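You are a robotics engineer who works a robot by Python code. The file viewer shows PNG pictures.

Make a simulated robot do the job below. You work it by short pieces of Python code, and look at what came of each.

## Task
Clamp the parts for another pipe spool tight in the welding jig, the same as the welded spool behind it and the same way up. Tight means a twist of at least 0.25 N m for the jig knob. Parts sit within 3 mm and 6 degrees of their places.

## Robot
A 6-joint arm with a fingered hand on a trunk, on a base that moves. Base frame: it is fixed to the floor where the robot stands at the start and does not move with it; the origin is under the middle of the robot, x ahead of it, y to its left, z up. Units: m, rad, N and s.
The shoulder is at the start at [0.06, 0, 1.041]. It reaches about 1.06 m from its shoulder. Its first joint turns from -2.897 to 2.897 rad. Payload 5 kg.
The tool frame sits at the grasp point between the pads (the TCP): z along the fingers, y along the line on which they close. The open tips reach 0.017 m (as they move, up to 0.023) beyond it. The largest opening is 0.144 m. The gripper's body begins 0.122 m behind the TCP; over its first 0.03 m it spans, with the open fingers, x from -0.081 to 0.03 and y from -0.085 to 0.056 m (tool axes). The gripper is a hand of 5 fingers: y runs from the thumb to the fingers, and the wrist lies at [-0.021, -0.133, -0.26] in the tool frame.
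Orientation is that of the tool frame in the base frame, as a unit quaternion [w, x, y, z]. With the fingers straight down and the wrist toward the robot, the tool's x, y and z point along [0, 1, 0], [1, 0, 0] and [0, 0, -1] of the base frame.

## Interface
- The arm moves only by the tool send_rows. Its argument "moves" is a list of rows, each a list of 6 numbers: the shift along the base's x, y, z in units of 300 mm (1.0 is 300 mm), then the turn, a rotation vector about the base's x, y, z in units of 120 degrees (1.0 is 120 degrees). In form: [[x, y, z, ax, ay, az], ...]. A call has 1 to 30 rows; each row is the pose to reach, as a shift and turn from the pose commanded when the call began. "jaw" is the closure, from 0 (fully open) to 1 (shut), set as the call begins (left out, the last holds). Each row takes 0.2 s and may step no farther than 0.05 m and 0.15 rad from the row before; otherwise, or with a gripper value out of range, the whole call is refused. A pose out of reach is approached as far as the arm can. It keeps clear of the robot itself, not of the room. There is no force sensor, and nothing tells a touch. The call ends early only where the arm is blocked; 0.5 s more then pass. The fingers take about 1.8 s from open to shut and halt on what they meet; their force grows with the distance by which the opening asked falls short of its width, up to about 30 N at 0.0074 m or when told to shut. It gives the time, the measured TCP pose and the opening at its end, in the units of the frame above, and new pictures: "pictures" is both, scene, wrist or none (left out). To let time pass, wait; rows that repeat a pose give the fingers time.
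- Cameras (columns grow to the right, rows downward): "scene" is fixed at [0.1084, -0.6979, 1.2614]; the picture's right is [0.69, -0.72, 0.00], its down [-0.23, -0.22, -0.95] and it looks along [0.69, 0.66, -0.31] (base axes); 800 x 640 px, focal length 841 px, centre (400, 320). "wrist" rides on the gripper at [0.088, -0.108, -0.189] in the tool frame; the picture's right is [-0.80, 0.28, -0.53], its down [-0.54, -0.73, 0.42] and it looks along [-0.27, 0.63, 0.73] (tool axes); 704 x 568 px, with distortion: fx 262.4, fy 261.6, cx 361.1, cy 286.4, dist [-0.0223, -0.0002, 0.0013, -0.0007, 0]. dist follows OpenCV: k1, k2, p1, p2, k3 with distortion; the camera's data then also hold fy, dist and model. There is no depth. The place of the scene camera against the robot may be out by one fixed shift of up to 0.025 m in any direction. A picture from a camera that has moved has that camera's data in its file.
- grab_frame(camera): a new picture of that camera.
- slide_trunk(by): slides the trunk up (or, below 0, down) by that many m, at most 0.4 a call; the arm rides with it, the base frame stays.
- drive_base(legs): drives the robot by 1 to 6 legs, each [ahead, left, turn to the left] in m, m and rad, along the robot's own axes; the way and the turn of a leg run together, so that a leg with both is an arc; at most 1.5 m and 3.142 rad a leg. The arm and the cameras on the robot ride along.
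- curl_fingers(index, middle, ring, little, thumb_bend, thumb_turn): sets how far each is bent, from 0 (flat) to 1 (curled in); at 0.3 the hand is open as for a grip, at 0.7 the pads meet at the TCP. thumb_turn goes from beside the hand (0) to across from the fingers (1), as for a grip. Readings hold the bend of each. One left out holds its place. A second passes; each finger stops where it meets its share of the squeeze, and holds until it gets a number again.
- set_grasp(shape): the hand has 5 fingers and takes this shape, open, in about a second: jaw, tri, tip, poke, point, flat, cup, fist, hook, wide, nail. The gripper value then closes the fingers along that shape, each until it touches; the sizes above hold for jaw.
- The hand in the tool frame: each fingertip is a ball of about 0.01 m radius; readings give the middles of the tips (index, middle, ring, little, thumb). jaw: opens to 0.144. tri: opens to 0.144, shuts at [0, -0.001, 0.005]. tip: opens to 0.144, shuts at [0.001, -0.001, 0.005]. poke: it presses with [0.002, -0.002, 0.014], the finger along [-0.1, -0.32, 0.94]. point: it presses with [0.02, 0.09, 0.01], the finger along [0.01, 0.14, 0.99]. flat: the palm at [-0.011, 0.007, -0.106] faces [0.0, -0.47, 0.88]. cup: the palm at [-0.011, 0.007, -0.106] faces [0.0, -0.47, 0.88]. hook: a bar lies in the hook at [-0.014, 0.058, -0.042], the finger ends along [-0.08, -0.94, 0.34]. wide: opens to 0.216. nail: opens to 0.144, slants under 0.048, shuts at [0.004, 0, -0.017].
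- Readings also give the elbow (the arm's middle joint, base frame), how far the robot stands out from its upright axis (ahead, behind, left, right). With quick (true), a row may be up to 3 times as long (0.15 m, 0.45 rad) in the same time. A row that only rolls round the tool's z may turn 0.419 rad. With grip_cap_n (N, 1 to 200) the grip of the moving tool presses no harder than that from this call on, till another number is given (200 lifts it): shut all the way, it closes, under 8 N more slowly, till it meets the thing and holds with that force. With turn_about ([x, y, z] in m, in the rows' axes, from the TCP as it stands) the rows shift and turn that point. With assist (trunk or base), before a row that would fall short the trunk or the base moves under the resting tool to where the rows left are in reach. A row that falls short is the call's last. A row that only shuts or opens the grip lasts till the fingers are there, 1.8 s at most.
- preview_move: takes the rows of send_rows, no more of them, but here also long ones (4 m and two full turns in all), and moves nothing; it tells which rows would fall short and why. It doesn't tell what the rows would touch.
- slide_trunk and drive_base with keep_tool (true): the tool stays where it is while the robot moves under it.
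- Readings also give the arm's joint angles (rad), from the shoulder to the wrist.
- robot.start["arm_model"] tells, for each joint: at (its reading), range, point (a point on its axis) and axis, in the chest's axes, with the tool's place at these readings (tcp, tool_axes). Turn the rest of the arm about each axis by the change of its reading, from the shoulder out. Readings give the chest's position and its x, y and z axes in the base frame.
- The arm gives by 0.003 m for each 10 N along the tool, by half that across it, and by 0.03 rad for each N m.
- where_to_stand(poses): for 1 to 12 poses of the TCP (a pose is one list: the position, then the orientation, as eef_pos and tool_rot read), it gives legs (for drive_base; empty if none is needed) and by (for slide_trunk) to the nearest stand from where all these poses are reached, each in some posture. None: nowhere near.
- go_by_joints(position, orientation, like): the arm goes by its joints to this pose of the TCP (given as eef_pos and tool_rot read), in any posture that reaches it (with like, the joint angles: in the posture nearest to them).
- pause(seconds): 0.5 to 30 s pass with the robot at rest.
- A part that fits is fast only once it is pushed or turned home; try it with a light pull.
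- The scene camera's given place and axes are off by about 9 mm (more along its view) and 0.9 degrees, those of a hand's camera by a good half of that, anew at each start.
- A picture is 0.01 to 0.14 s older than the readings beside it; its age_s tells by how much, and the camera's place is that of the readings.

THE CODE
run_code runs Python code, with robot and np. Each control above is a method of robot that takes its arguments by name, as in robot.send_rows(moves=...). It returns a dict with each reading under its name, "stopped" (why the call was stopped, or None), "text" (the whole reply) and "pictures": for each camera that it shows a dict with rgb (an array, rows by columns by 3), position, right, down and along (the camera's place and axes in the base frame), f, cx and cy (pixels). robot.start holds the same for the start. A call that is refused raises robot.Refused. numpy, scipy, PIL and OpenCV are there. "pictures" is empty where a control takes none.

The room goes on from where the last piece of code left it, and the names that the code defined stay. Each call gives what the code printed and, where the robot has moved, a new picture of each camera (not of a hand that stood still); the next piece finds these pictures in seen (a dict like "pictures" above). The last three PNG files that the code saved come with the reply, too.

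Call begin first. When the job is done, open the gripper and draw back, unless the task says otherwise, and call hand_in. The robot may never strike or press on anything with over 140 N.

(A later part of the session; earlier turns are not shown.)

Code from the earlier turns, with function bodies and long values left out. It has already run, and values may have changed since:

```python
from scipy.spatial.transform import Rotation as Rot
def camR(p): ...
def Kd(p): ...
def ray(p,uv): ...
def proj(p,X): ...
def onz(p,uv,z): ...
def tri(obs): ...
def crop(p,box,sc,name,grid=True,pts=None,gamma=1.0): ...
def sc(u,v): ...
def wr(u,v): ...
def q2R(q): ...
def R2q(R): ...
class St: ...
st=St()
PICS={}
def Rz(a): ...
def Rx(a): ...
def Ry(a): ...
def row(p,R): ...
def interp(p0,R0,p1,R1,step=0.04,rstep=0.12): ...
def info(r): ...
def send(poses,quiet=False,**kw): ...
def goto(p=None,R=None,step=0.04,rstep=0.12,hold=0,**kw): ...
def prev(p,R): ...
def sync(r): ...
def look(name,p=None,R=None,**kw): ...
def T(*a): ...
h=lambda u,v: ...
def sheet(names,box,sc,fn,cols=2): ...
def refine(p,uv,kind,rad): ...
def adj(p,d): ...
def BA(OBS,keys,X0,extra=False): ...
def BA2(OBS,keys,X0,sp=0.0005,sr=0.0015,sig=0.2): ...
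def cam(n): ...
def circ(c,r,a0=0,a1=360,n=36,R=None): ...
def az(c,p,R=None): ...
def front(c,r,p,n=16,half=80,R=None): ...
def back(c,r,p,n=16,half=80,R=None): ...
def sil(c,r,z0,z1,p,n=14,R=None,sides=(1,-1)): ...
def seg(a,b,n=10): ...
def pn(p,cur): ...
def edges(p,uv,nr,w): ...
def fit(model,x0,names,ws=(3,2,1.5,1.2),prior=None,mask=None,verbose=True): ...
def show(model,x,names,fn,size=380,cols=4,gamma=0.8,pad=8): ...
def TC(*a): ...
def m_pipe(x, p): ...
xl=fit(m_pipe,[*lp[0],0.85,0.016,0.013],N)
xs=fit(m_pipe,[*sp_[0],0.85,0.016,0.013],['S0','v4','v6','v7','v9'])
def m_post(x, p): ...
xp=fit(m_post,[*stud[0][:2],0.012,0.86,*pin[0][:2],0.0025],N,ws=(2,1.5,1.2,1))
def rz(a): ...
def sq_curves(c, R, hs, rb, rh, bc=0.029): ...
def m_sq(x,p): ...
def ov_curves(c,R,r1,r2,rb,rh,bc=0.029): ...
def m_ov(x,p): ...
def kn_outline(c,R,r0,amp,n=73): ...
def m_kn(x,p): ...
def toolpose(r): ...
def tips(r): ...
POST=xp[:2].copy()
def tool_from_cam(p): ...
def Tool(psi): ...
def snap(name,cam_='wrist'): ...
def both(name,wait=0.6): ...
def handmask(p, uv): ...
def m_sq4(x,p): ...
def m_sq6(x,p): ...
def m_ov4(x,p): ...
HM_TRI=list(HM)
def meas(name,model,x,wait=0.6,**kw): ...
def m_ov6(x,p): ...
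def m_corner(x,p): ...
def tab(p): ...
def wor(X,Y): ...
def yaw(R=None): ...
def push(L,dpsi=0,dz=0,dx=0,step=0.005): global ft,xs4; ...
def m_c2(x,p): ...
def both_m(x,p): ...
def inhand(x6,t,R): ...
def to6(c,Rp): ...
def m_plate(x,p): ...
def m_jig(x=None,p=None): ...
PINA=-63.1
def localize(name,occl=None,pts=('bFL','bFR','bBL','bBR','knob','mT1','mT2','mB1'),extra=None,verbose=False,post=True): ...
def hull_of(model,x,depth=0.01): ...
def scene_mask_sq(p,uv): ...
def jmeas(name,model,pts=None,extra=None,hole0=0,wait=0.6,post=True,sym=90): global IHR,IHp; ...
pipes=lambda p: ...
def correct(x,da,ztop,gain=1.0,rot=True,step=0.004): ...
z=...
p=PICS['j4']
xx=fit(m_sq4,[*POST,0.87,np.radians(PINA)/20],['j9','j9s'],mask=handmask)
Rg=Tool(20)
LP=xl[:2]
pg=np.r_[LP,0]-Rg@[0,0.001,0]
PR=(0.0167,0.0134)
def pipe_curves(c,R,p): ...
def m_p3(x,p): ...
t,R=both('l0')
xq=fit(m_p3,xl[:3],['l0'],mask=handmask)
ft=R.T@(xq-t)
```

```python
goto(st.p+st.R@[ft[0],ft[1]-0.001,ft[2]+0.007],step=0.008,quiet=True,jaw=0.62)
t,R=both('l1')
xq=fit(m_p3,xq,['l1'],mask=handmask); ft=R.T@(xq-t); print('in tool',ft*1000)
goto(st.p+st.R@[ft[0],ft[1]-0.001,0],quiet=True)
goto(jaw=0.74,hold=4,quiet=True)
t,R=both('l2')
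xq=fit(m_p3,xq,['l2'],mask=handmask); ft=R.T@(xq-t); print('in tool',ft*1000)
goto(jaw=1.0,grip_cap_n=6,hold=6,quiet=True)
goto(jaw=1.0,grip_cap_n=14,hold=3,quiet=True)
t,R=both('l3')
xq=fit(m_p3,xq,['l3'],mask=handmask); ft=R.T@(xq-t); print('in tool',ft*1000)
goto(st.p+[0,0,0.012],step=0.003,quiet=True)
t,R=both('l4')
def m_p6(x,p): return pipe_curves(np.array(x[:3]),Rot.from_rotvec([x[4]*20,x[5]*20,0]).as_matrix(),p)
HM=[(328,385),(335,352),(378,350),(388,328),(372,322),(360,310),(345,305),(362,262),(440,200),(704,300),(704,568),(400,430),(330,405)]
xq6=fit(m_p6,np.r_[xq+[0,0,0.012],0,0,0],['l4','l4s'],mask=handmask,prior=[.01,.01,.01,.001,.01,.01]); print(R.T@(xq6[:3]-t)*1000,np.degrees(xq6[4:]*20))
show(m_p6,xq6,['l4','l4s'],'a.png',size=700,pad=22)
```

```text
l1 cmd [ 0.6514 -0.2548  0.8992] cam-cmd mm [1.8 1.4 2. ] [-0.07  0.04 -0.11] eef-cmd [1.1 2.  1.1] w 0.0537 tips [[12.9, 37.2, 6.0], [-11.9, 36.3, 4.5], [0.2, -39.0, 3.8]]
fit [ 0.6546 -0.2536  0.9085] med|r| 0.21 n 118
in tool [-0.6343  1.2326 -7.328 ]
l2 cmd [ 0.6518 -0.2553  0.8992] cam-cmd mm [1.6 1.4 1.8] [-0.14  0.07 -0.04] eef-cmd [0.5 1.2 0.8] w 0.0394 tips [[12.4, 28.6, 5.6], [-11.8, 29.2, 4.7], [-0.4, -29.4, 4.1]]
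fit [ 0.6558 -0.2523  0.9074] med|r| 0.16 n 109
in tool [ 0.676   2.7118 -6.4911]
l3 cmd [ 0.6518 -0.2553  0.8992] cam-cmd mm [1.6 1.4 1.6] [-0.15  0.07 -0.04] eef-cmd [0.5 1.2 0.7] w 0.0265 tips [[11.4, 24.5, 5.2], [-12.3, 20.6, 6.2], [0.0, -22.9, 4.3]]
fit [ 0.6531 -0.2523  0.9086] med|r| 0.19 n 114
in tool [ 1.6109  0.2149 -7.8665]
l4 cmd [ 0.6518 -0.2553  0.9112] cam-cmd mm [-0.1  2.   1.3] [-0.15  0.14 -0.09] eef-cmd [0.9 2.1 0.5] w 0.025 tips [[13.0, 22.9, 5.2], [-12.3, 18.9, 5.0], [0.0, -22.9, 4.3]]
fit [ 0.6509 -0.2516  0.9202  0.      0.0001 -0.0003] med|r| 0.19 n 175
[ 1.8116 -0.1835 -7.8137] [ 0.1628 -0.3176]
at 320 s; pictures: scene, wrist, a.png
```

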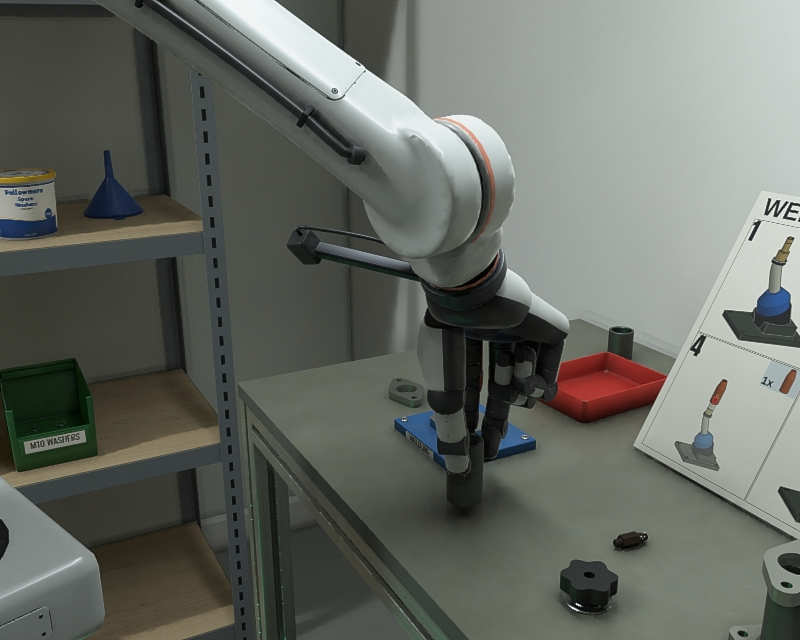

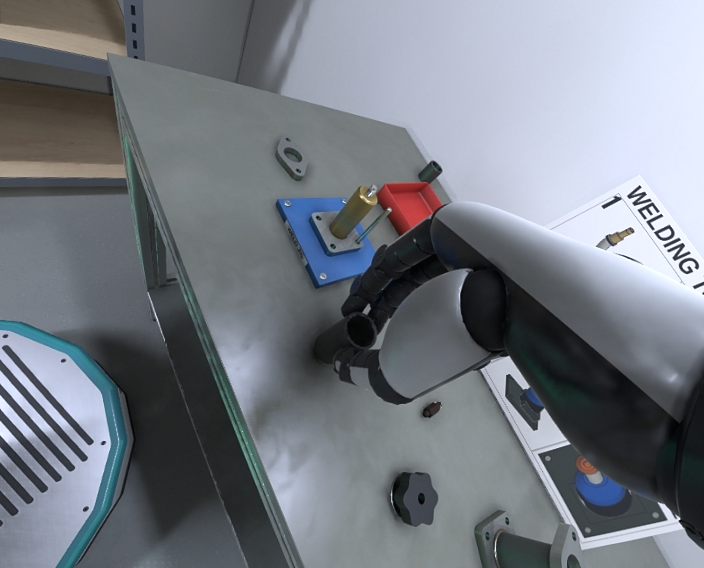

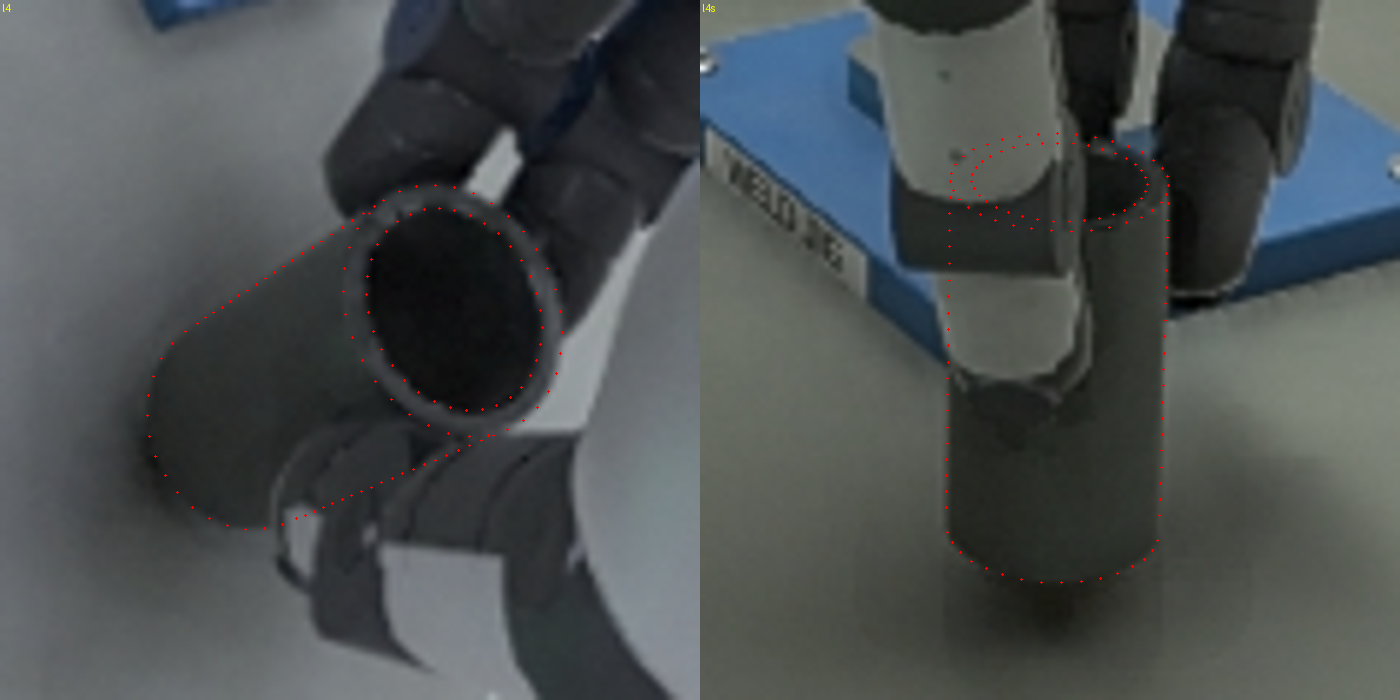

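```python
IHp,IHR=inhand(xq6,t,R)
goto(np.r_[st.p[:2],1.025],step=0.015,quiet=True)
goto(np.r_[POST,1.025]-st.R@[IHp[0],IHp[1],0]-[0.0005,0.0012,0],step=0.015,quiet=True)
goto(np.r_[st.p[:2],1.008],step=0.005,quiet=True)
OV2=np.array([0.8062,-0.0276,0.8587,-0.1026])
def lm(p): return m_pipe(xs,p)
def pmeas(name,wait=0.6):
    global IHp,IHR
    t,R=both(name,wait)
    x=to6(t+R@IHp,R@IHR); x[3]=0
    occ=np.concatenate(m_p6(x,None))
    localize(name,occ,extra=lm,verbose=True,post=True)
    t,R=tool_from_cam(cam(name)); x=to6(t+R@IHp,R@IHR); x[3]=0
    pr=[.01,.01,.01,.001,.01,.01]
    xw=fit(m_p6,x,[name],mask=handmask,verbose=False,prior=pr)
    x=fit(m_p6,xw,[name,name+'s'],mask=pmask,verbose=False,ws=(1.5,1.2,1),prior=pr)
    for lab,y in (('wrist',xw),('both ',x)):
        b=y[:3]+Rot.from_rotvec([y[4]*20,y[5]*20,0]).as_matrix()@[0,0,-0.06]
        print('   %s top off'%lab,((y[:2]-POST)*1000).round(2),'bottom off',((b[:2]-POST)*1000).round(2),'bottom z %.4f'%b[2],'tilt',np.degrees(y[4:]*20).round(2))
    IHp,IHR=inhand(x,t,R); print('   in hand',(IHp*1000).round(2))
    return x,b
def pmask(p,uv):
    if p['f']<500: return handmask(p,uv)
    # scene: drop points hidden by the thumb
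    th=tips(p['read'])[4]; a=proj(p,th); sc_=p['f']/np.linalg.norm(th-p['position'])
    return 1.0-((np.abs(uv[:,0]-a[0]+2)<0.016*sc_)&(uv[:,1]<a[1]+0.018*sc_))
xq6,b=pmeas('k0')
show(lambda x,p:m_p6(x,p)+m_post(xp,p),xq6,['k0','k0s'],'a.png',size=700,pad=10)
```

```text
k0 cmd [ 0.7645 -0.1576  1.008 ] cam-cmd mm [1.6 1.5 0.4] [-0.05  0.06 -0.09] eef-cmd [2.  2.3 1.1] w 0.0249 tips [[13.4, 23.9, 4.7], [-12.2, 20.4, 5.8], [1.4, -23.9, 3.9]]
   loc [ 0.23 -0.03 -0.82] [-0.03  0.   -0.02] [('bFL', [-0.1, -0.1]), ('bFR', [0.1, -0.2]), ('bBL', [-0.0, 0.0])]
Traceback (most recent call last):
  File "code50", line 28, in <module>
    xq6,b=pmeas('k0')
          ~~~~~^^^^^^
  File "code50", line 17, in pmeas
    x=fit(m_p6,xw,[name,name+'s'],mask=pmask,verbose=False,ws=(1.5,1.2,1),prior=pr)
  File "code12", line 51, in fit
    if mask is not None: wt=wt*mask(p,uv)
                               ~~~~^^^^^^
  File "code50", line 26, in pmask
    th=tips(p['read'])[4]; a=proj(p,th); sc_=p['f']/np.linalg.norm(th-p['position'])
            ~^^^^^^^^
KeyError: 'read'
at 326 s; pictures: scene, wrist
```

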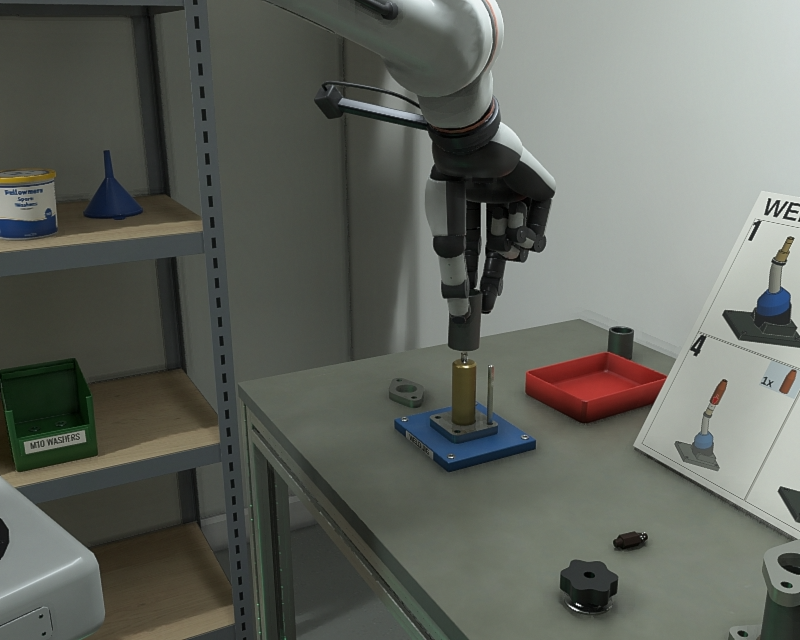

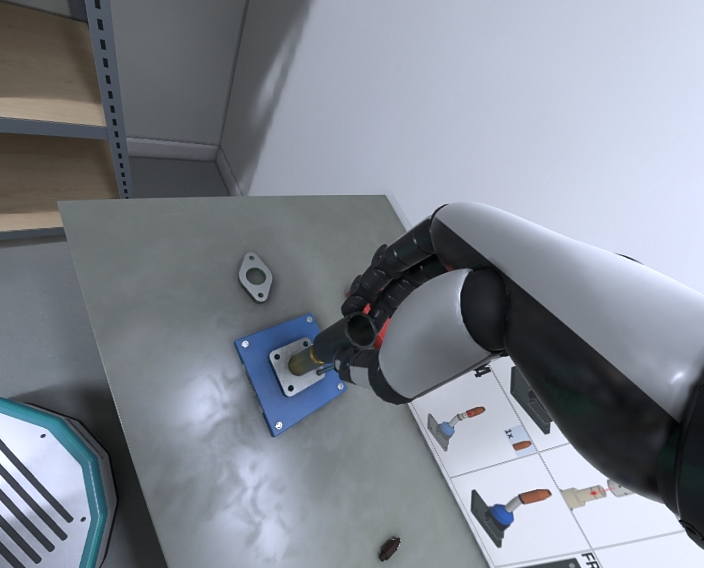

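```python
def pmask(p,uv):
    if p['f']<500: return handmask(p,uv)
    th=tips(st.last)[4]; a=proj(p,th); sc_=p['f']/np.linalg.norm(th-p['position'])
    return 1.0-((np.abs(uv[:,0]-a[0]+2)<0.016*sc_)&(uv[:,1]<a[1]+0.018*sc_))
XSJ=xx.copy()
def lm(p): return m_sq4(XSJ,p)[1:]+m_ov4(OV2,p)
def pmeas(name,wait=0.6):
    global IHp,IHR
    t,R=both(name,wait)
    x=to6(t+R@IHp,R@IHR); x[3]=0
    occ=np.concatenate(m_p6(x,None)+[circ([*POST,0.87],0.0125)])
    localize(name,occ,extra=lm,verbose=True,post=False)
    t,R=tool_from_cam(cam(name)); x=to6(t+R@IHp,R@IHR); x[3]=0
    pr=[.01,.01,.01,.001,.01,.01]
    xw=fit(m_p6,x,[name],mask=handmask,verbose=False,prior=pr)
    x=fit(m_p6,xw,[name,name+'s'],mask=pmask,verbose=False,ws=(1.5,1.2,1),prior=pr)
    for lab,y in (('wrist',xw),('both ',x)):
        b=y[:3]+Rot.from_rotvec([y[4]*20,y[5]*20,0]).as_matrix()@[0,0,-0.06]
        print('   %s top off'%lab,((y[:2]-POST)*1000).round(2),'bottom off',((b[:2]-POST)*1000).round(2),'bottom z %.4f'%b[2],'tilt',np.degrees(y[4:]*20).round(2))
    IHp,IHR=inhand(x,t,R); print('   in hand',(IHp*1000).round(2))
    return x,b
xq6,b=pmeas('k0',0)
show(lambda x,p:m_p6(x,p)+m_post(xp,p),xq6,['k0','k0s'],'a.png',size=700,pad=10)
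```

```text
k0 cmd [ 0.7645 -0.1576  1.008 ] cam-cmd mm [1.6 1.5 0.4] [-0.05  0.06 -0.09] eef-cmd [2.  2.3 1.1] w 0.0249 tips [[13.4, 23.9, 4.7], [-12.2, 20.4, 5.8], [1.4, -23.9, 3.9]]
   loc [-0.96  0.23  0.95] [-0.07  0.03 -0.22] [('bFL', [-0.1, -0.5]), ('bFR', [0.0, -0.0]), ('bBL', [0.3, -0.3])]
   wrist top off [1.13 0.67] bottom off [0.41 1.91] bottom z 0.9556 tilt [1.18 0.68]
   both  top off [0.21 0.81] bottom off [-0.07  1.95] bottom z 0.9572 tilt [1.08 0.27]
   in hand [ 2.51 -0.9  -9.96]
at 326 s; pictures: a.png
```

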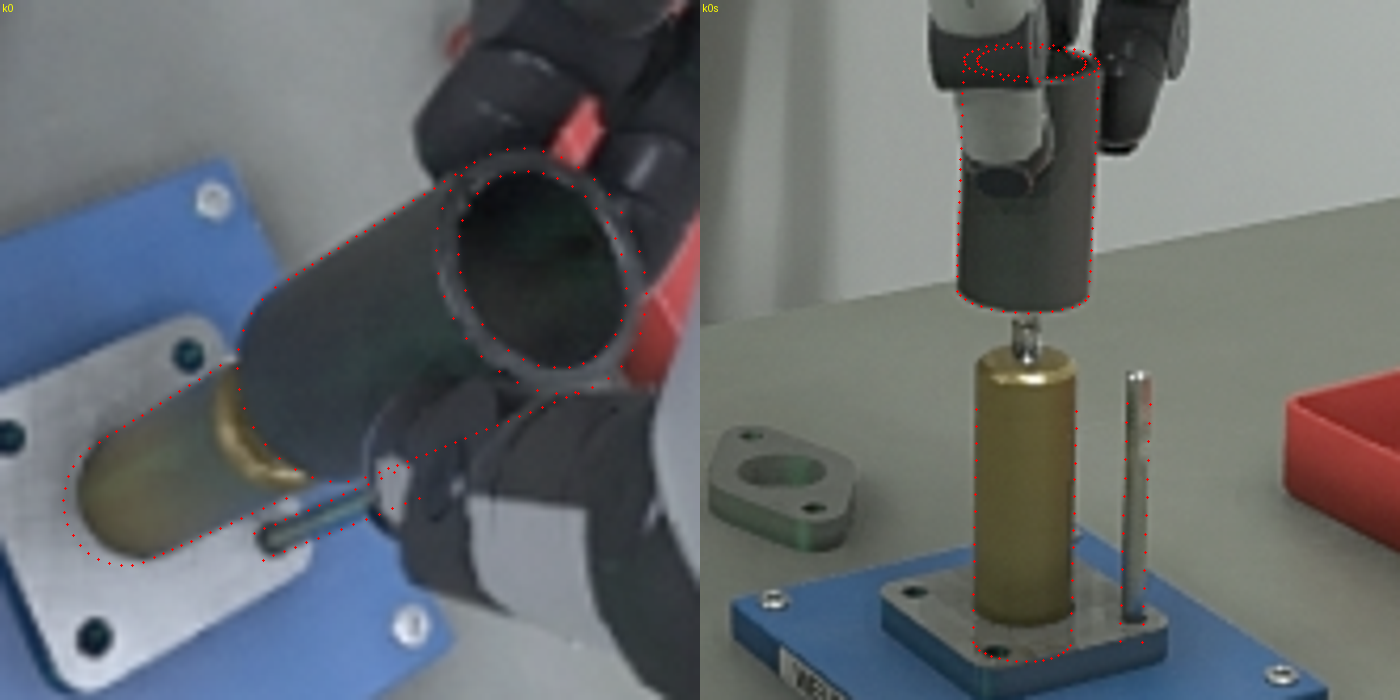

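```python
OV2=fit(m_ov4,OV2,['j2','j4','j9','j9s','k0s']); print(np.degrees(OV2[3]*20))
xq6,b=pmeas('k0',0)
def pcorrect(x,b,zb,rot=True,gain=1.0):
    Rn=st.R; IHb=IHp+IHR@[0,0,-0.06]
    d=np.r_[(POST-b[:2])*gain,0]
    if rot:
        Rn=Rot.from_rotvec([-x[4]*20,-x[5]*20,0]).as_matrix()@st.R; d=d+st.R@IHb-Rn@IHb
    goto(st.p+d,Rn,quiet=True)
    if zb is not None: goto(st.p+[0,0,zb-b[2]],step=0.003,quiet=True)
pcorrect(xq6,b,0.9425)
xq6,b=pmeas('k1')
for i in range(3):
    if np.linalg.norm(b[:2]-POST)<0.0006: break
    pcorrect(xq6,b,None,rot=False,gain=0.8)
    xq6,b=pmeas('k1')
show(lambda x,p:m_p6(x,p)+m_post(xp,p),xq6,['k1','k1s'],'a.png',size=700,pad=10)
```

```text
fit [ 0.8073 -0.0265  0.8584 -0.1026] med|r| 0.08 n 645
-117.52921541896505
k0 cmd [ 0.7645 -0.1576  1.008 ] cam-cmd mm [1.6 1.5 0.4] [-0.05  0.06 -0.09] eef-cmd [2.  2.3 1.1] w 0.0249 tips [[13.4, 23.9, 4.7], [-12.2, 20.4, 5.8], [1.4, -23.9, 3.9]]
   loc [ 0.08  0.05 -0.66] [-0.02 -0.   -0.04] [('bFL', [-0.0, -0.1]), ('bFR', [0.1, -0.1]), ('bBL', [0.1, 0.0])]
   wrist top off [0.7  0.49] bottom off [-0.01  1.9 ] bottom z 0.9573 tilt [1.35 0.69]
   both  top off [0.75 0.43] bottom off [-0.06  1.98] bottom z 0.9573 tilt [1.47 0.77]
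   in hand [ 1.98 -0.01 -8.31]
k1 cmd [ 0.7639 -0.1583  0.9933] cam-cmd mm [1.3 1.9 1.8] [-0.2   0.07 -0.11] eef-cmd [0.9 2.  2.2] w 0.023 tips [[13.1, 23.2, 6.1], [-12.2, 20.4, 5.8], [1.4, -23.9, 3.9]]
   loc [-0.58  0.18 -0.24] [-0.03 -0.02 -0.06] [('bFL', [0.0, -0.1]), ('bFR', [-0.0, -0.1]), ('bBL', [0.1, -0.1])]
   wrist top off [-1.97  1.34] bottom off [-1.09 -0.92] bottom z 0.9446 tilt [-2.15 -0.84]
   both  top off [-0.65  0.91] bottom off [-0.35 -1.01] bottom z 0.9429 tilt [-1.84 -0.28]
   in hand [ 2.24 -0.13 -8.05]
k1 cmd [ 0.7642 -0.1575  0.9933] cam-cmd mm [1.1 1.6 1.7] [-0.2   0.07 -0.11] eef-cmd [0.7 1.7 2. ] w 0.0235 tips [[13.1, 23.2, 6.1], [-12.0, 18.5, 5.2], [1.4, -23.9, 3.9]]
   loc [-0.58  0.12 -0.27] [-0.03 -0.02 -0.07] [('bFL', [-0.0, -0.1]), ('bFR', [0.0, -0.1]), ('bBL', [0.2, 0.0])]
   wrist top off [-1.28  1.57] bottom off [-0.55 -0.33] bottom z 0.9436 tilt [-1.82 -0.7 ]
   both  top off [-0.72  1.42] bottom off [-0.36 -0.33] bottom z 0.9428 tilt [-1.67 -0.34]
   in hand [ 2.26 -0.3  -8.06]
at 330 s; pictures: scene, wrist, a.png
```

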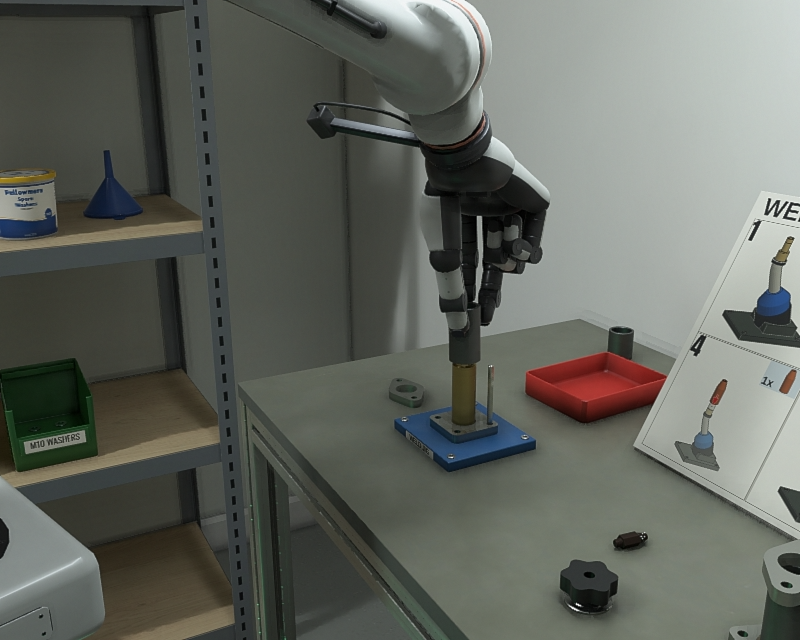

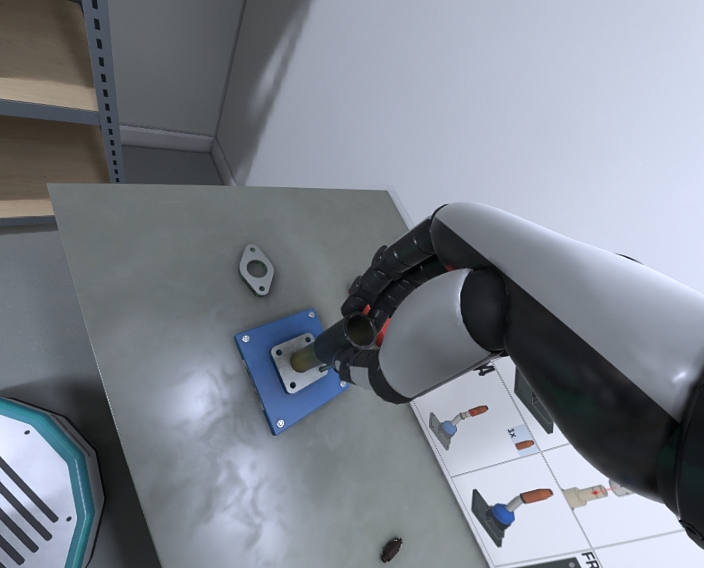

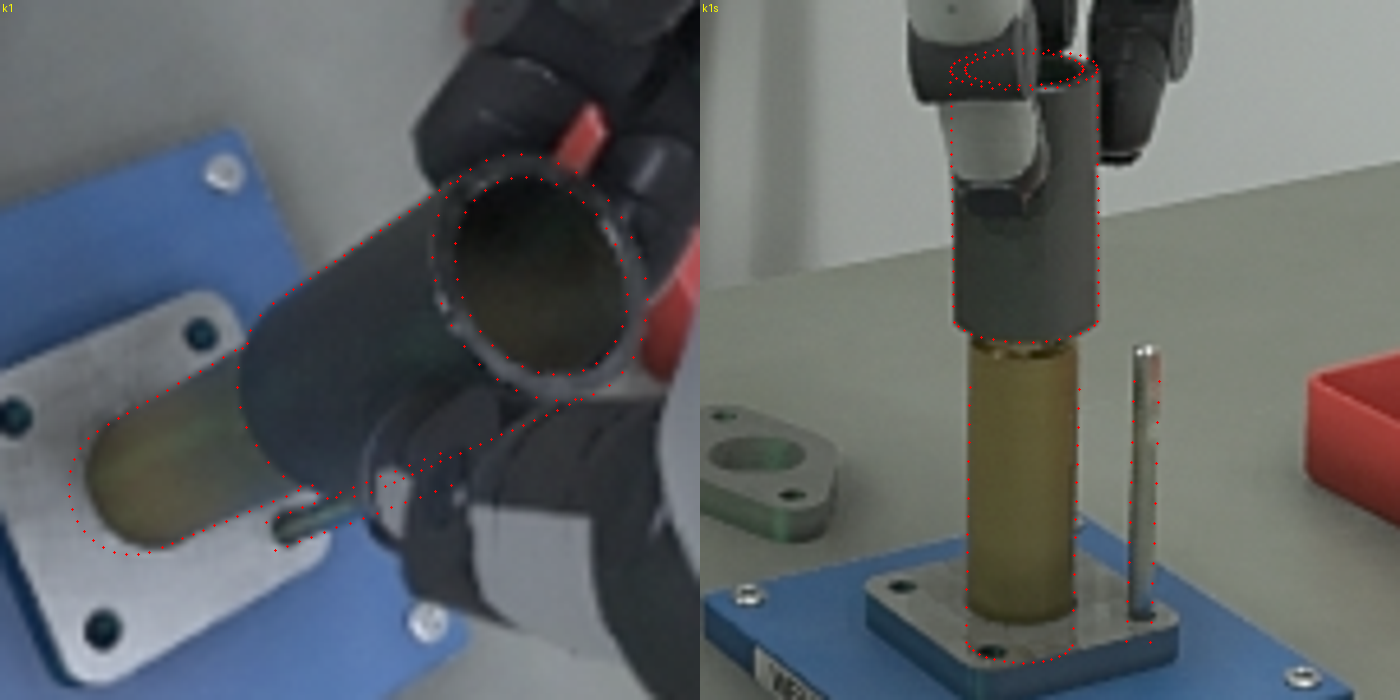

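```python
xq6,b=pmeas('k2',1.5)
if np.linalg.norm(b[:2]-POST)<0.0009:
    goto(st.p+[0,0,-0.009],step=0.0015,quiet=True)
    xq6,b=pmeas('k3')
    show(lambda x,p:m_p6(x,p)+m_post(xp,p),xq6,['k3','k3s'],'a.png',size=700,pad=10)
```

```text
k2 cmd [ 0.7642 -0.1575  0.9933] cam-cmd mm [1.1 1.6 1.7] [-0.2   0.07 -0.11] eef-cmd [0.7 1.7 2. ] w 0.0246 tips [[12.9, 23.0, 4.6], [-12.0, 18.5, 5.2], [1.4, -23.9, 3.9]]
   loc [-0.62  0.17 -0.22] [-0.03 -0.01 -0.07] [('bFL', [-0.1, -0.1]), ('bFR', [0.0, -0.1]), ('bBL', [0.2, -0.0])]
   wrist top off [-1.52  1.04] bottom off [-0.34  1.15] bottom z 0.9437 tilt [ 0.11 -1.13]
   both  top off [-1.05  0.91] bottom off [-0.09  1.14] bottom z 0.9431 tilt [ 0.23 -0.91]
   in hand [ 1.9  -0.77 -8.39]
at 332 s; pictures: scene, wrist
```

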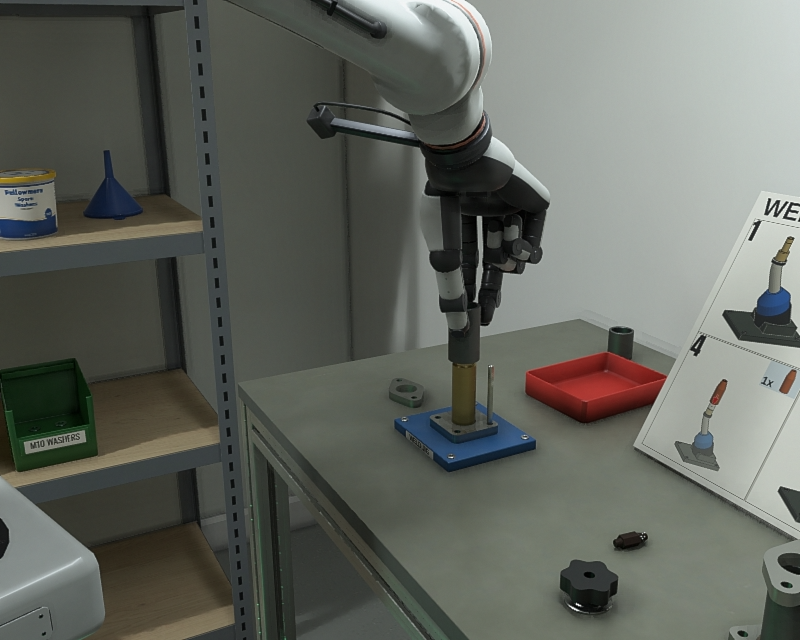

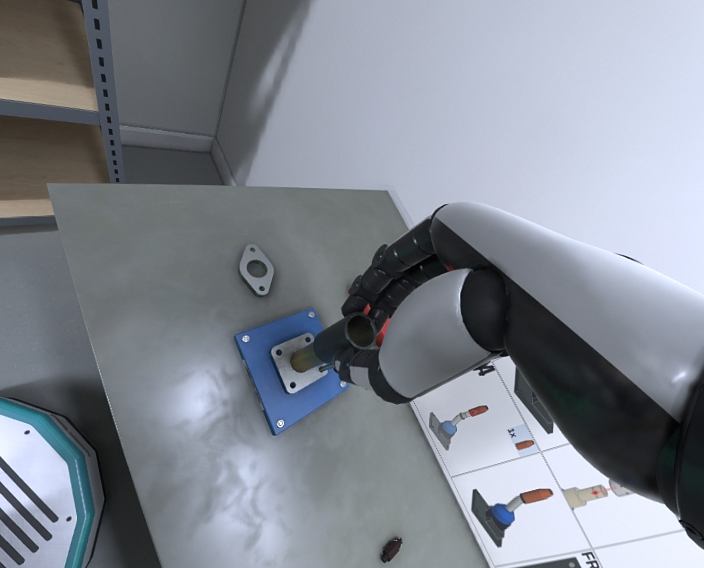

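```python
goto(st.p+[0.0005,-0.0007,0],quiet=True)
goto(st.p+[0,0,-0.010],step=0.0015,quiet=True)
xq6,b=pmeas('k3')
show(lambda x,p:m_p6(x,p)+m_post(xp,p),xq6,['k3','k3s'],'a.png',size=700,pad=10)
```

```text
k3 cmd [ 0.7647 -0.1582  0.9833] cam-cmd mm [0.6 1.5 2.4] [-0.28  0.16 -0.14] eef-cmd [0.3 1.8 2.7] w 0.0246 tips [[12.9, 23.0, 4.6], [-12.0, 18.5, 5.2], [-0.2, -23.9, 3.7]]
   loc [-0.12 -0.17  0.62] [ 0.   -0.01 -0.11] [('bFL', [-0.0, -0.1]), ('bFR', [0.1, -0.3]), ('bBL', [0.1, -0.0])]
   wrist top off [-0.44  0.23] bottom off [-0.25  0.27] bottom z 0.9347 tilt [ 0.04 -0.18]
   both  top off [0.47 0.01] bottom off [0.23 0.24] bottom z 0.9335 tilt [0.22 0.23]
   in hand [ 1.74 -0.42 -8.22]
at 335 s; pictures: scene, wrist, a.png
```

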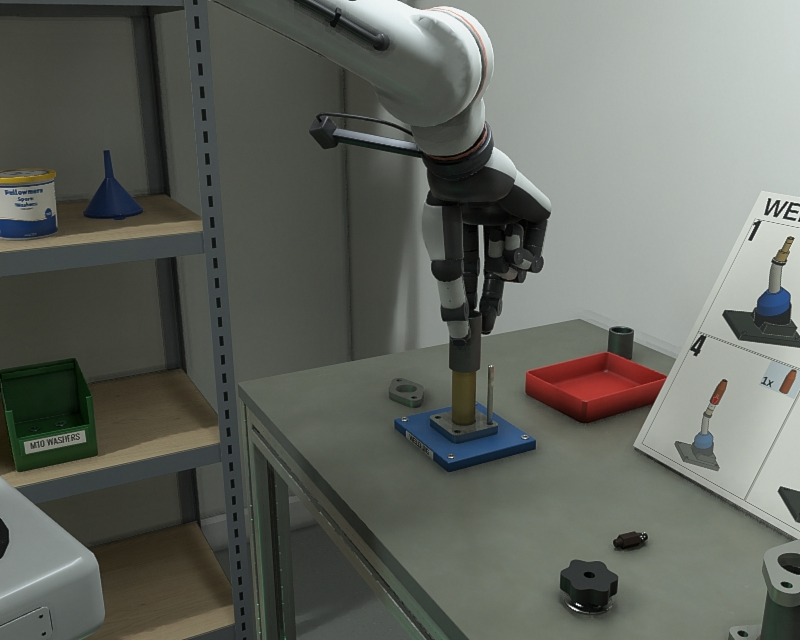

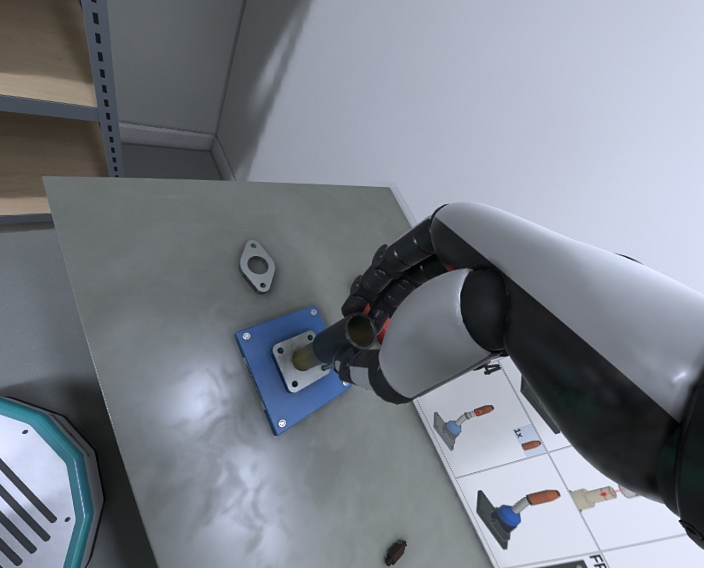

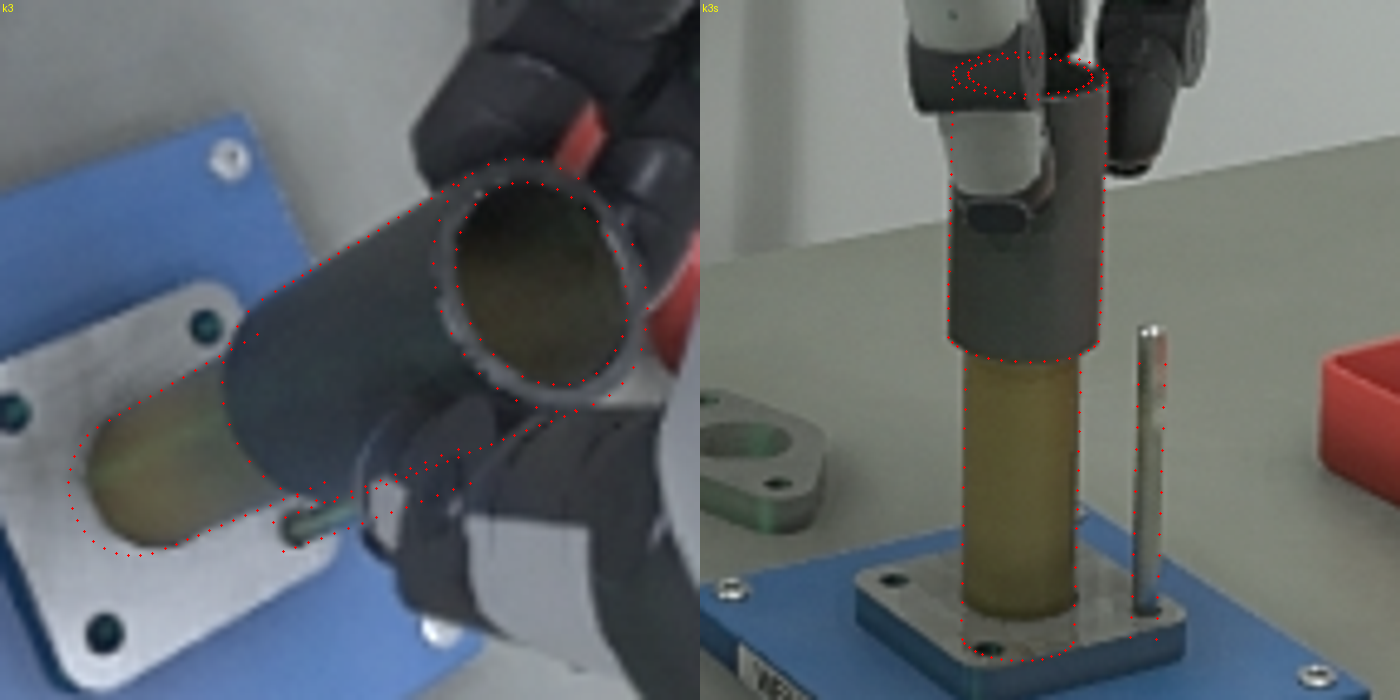

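```python
for zb in (0.915,0.893,0.876):
    goto(st.p+[0,0,zb-b[2]],step=0.003,quiet=True)
    xq6,b=pmeas('k4')
    if b[2]-zb>0.003: print('CHECK');break
else:
    goto(st.p+[0,0,0.8695-b[2]],step=0.002,quiet=True)
    xq6,b=pmeas('k5')
crop(cam('k5s'),(390,320,550,470),6,'a.png',gamma=0.6)
```

```text
k4 cmd [ 0.7647 -0.1582  0.9649] cam-cmd mm [0.6 1.1 2.5] [-0.3   0.11 -0.12] eef-cmd [1.2 1.2 2.2] w 0.0246 tips [[12.9, 23.0, 4.6], [-12.0, 18.5, 5.2], [-0.2, -23.9, 3.7]]
   loc [-0.59 -0.34  0.34] [ 0.   -0.02 -0.04] [('bFL', [-0.0, -0.0]), ('bFR', [0.0, -0.1]), ('bBL', [0.2, 0.1])]
   wrist top off [ 0.25 -0.02] bottom off [0.58 0.1 ] bottom z 0.9144 tilt [ 0.12 -0.31]
   both  top off [0. 0.] bottom off [0.33 0.23] bottom z 0.9147 tilt [ 0.21 -0.32]
   in hand [ 1.69 -0.47 -7.92]
k4 cmd [ 0.7647 -0.1582  0.9431] cam-cmd mm [0.8 1.2 2.1] [-0.32  0.14 -0.  ] eef-cmd [0.4 2.5 2.7] w 0.0246 tips [[12.9, 23.0, 4.6], [-12.0, 18.5, 5.2], [-0.2, -23.9, 3.7]]
   loc [-0.75 -0.67 -0.19] [-0.02  0.01  0.04] [('bFL', [-0.0, -0.1]), ('bFR', [0.1, -0.1]), ('bBL', [0.1, 0.2])]
   wrist top off [-0.06  0.4 ] bottom off [0.6  0.05] bottom z 0.8930 tilt [-0.33 -0.63]
   both  top off [0.04 0.27] bottom off [0.49 0.19] bottom z 0.8929 tilt [-0.08 -0.42]
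   in hand [ 1.53 -0.36 -7.73]
k4 cmd [ 0.7647 -0.1582  0.9262] cam-cmd mm [1.1 2.3 1.2] [-0.23  0.14 -0.05] eef-cmd [0.4 2.4 1.3] w 0.0239 tips [[11.4, 23.2, 6.4], [-11.9, 20.2, 6.4], [-0.2, -23.9, 3.7]]
   loc [-0.5   0.27 -0.63] [-0.02  0.01  0.01] [('bFL', [-0.1, -0.0]), ('bFR', [0.1, -0.0]), ('bBL', [0.2, 0.0])]
   wrist top off [ 5.03 -1.53] bottom off [1.35 0.59] bottom z 0.8700 tilt [2.02 3.52]
   both  top off [ 3.89 -1.2 ] bottom off [-0.43  1.15] bottom z 0.8716 tilt [2.24 4.13]
   in hand [-1.38  3.01 -3.92]
k5 cmd [ 0.7647 -0.1582  0.9241] cam-cmd mm [1.3 3.1 1.4] [-0.24  0.01 -0.11] eef-cmd [1.3 2.5 1.7] w 0.0239 tips [[11.4, 24.5, 4.9], [-12.3, 18.9, 6.2], [-0.2, -23.9, 3.7]]
   loc [ 0.72  0.55 -0.56] [-0.02 -0.01 -0.08] [('bFL', [-0.0, -0.1]), ('bFR', [0.1, -0.1]), ('bBL', [0.1, 0.1])]
   wrist top off [ 6.14 -1.62] bottom off [ 2.49 -0.17] bottom z 0.8683 tilt [1.38 3.49]
   both  top off [ 5.21 -1.28] bottom off [1.6 0.1] bottom z 0.8696 tilt [1.31 3.45]
   in hand [-1.45  3.53 -3.33]
at 343 s; pictures: scene, wrist, a.png
```

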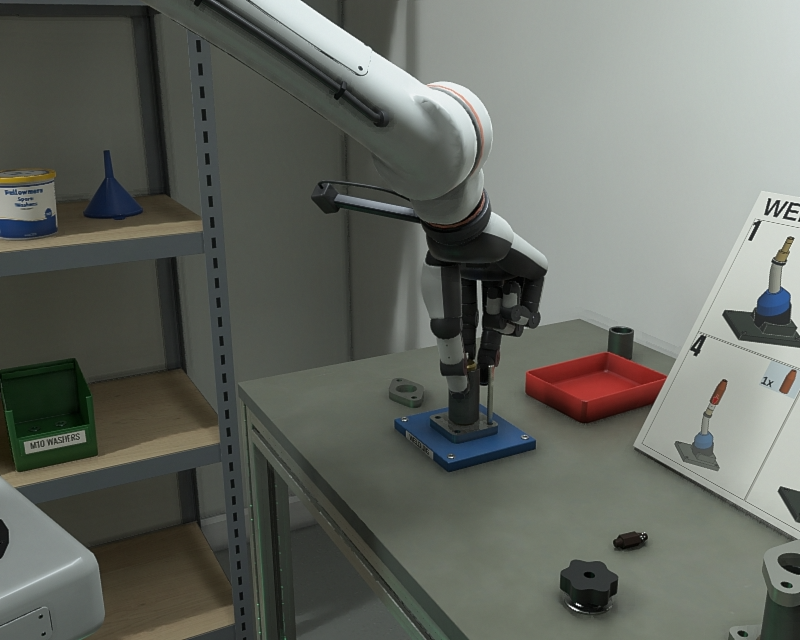

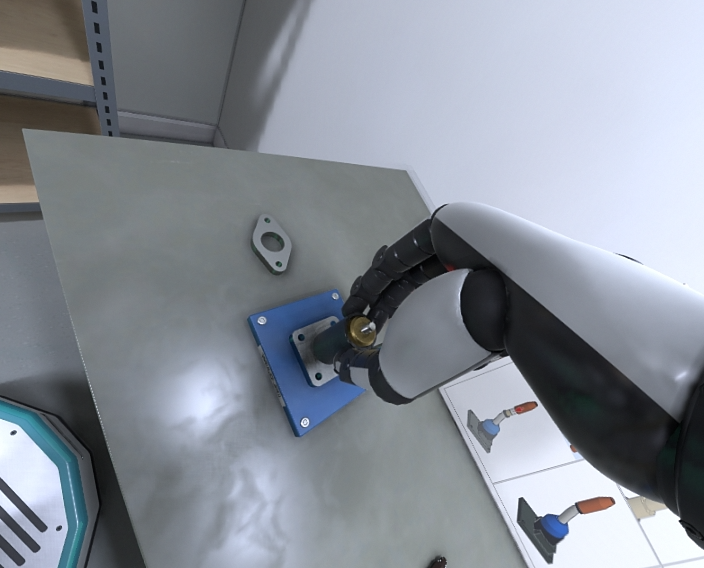

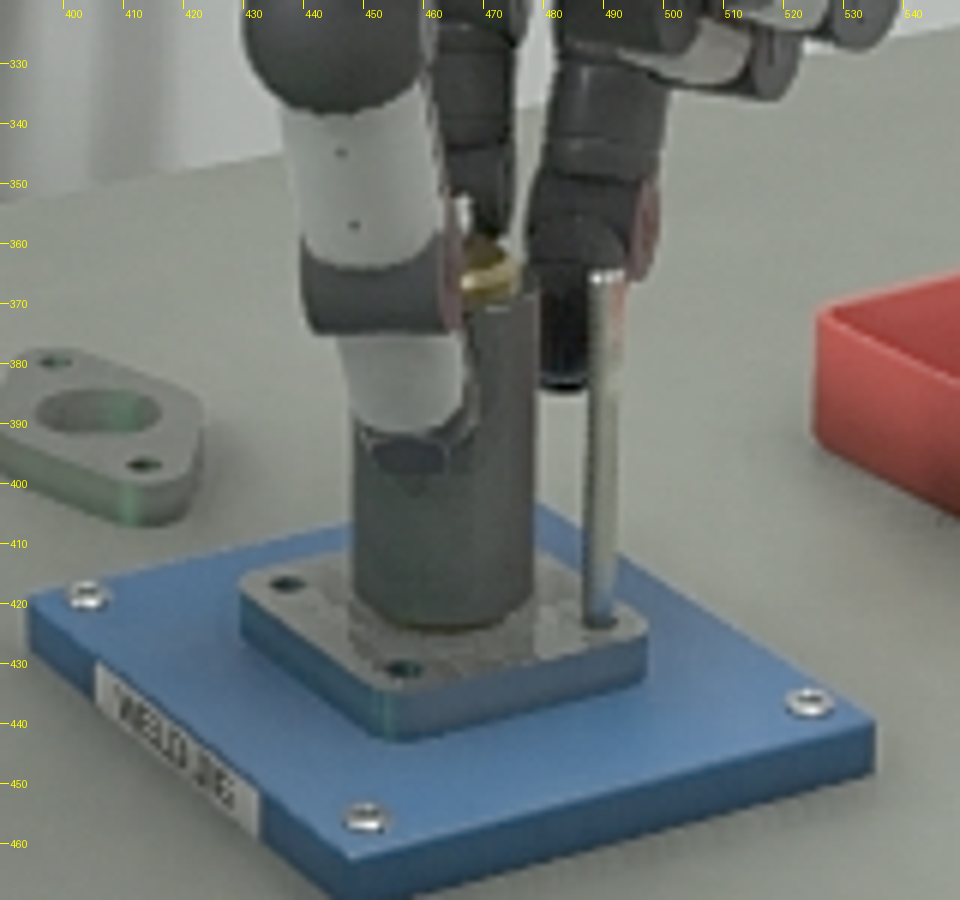

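```python
goto(st.p+[0,0,-0.0033],step=0.0015,quiet=True)
t,R=both('k6')
goto(jaw=0.62,hold=5,quiet=True,grip_cap_n=200)
goto(st.p+[0,0,0.03],step=0.006,quiet=True)
goto(np.r_[st.p[:2],1.0],Tool(20),step=0.015,quiet=True)
HM=HM_TRI
t,R=both('k7')
sheet(['k6s','k7s'],(390,330,550,470),4.4,'a.png')
crop(cam('k7'),(230,290,380,440),6,'b.png',gamma=0.7)
```

```text
k6 cmd [ 0.7647 -0.1582  0.9208] cam-cmd mm [-0.2  2.4  3.5] [-0.23  0.01 -0.26] eef-cmd [1.2 3.  2.4] w 0.0239 tips [[11.4, 24.5, 4.9], [-12.3, 18.9, 6.2], [-0.2, -23.9, 3.7]]
k7 cmd [ 0.7647 -0.1582  1.    ] cam-cmd mm [1.5 3.9 0.6] [-0.3  -0.03 -0.11] eef-cmd [0.8 4.5 1.1] w 0.0541 tips [[12.2, 37.8, 6.1], [-12.3, 36.9, 5.7], [-0.2, -38.7, 4.1]]
at 350 s; pictures: scene, wrist, a.png, b.png
```

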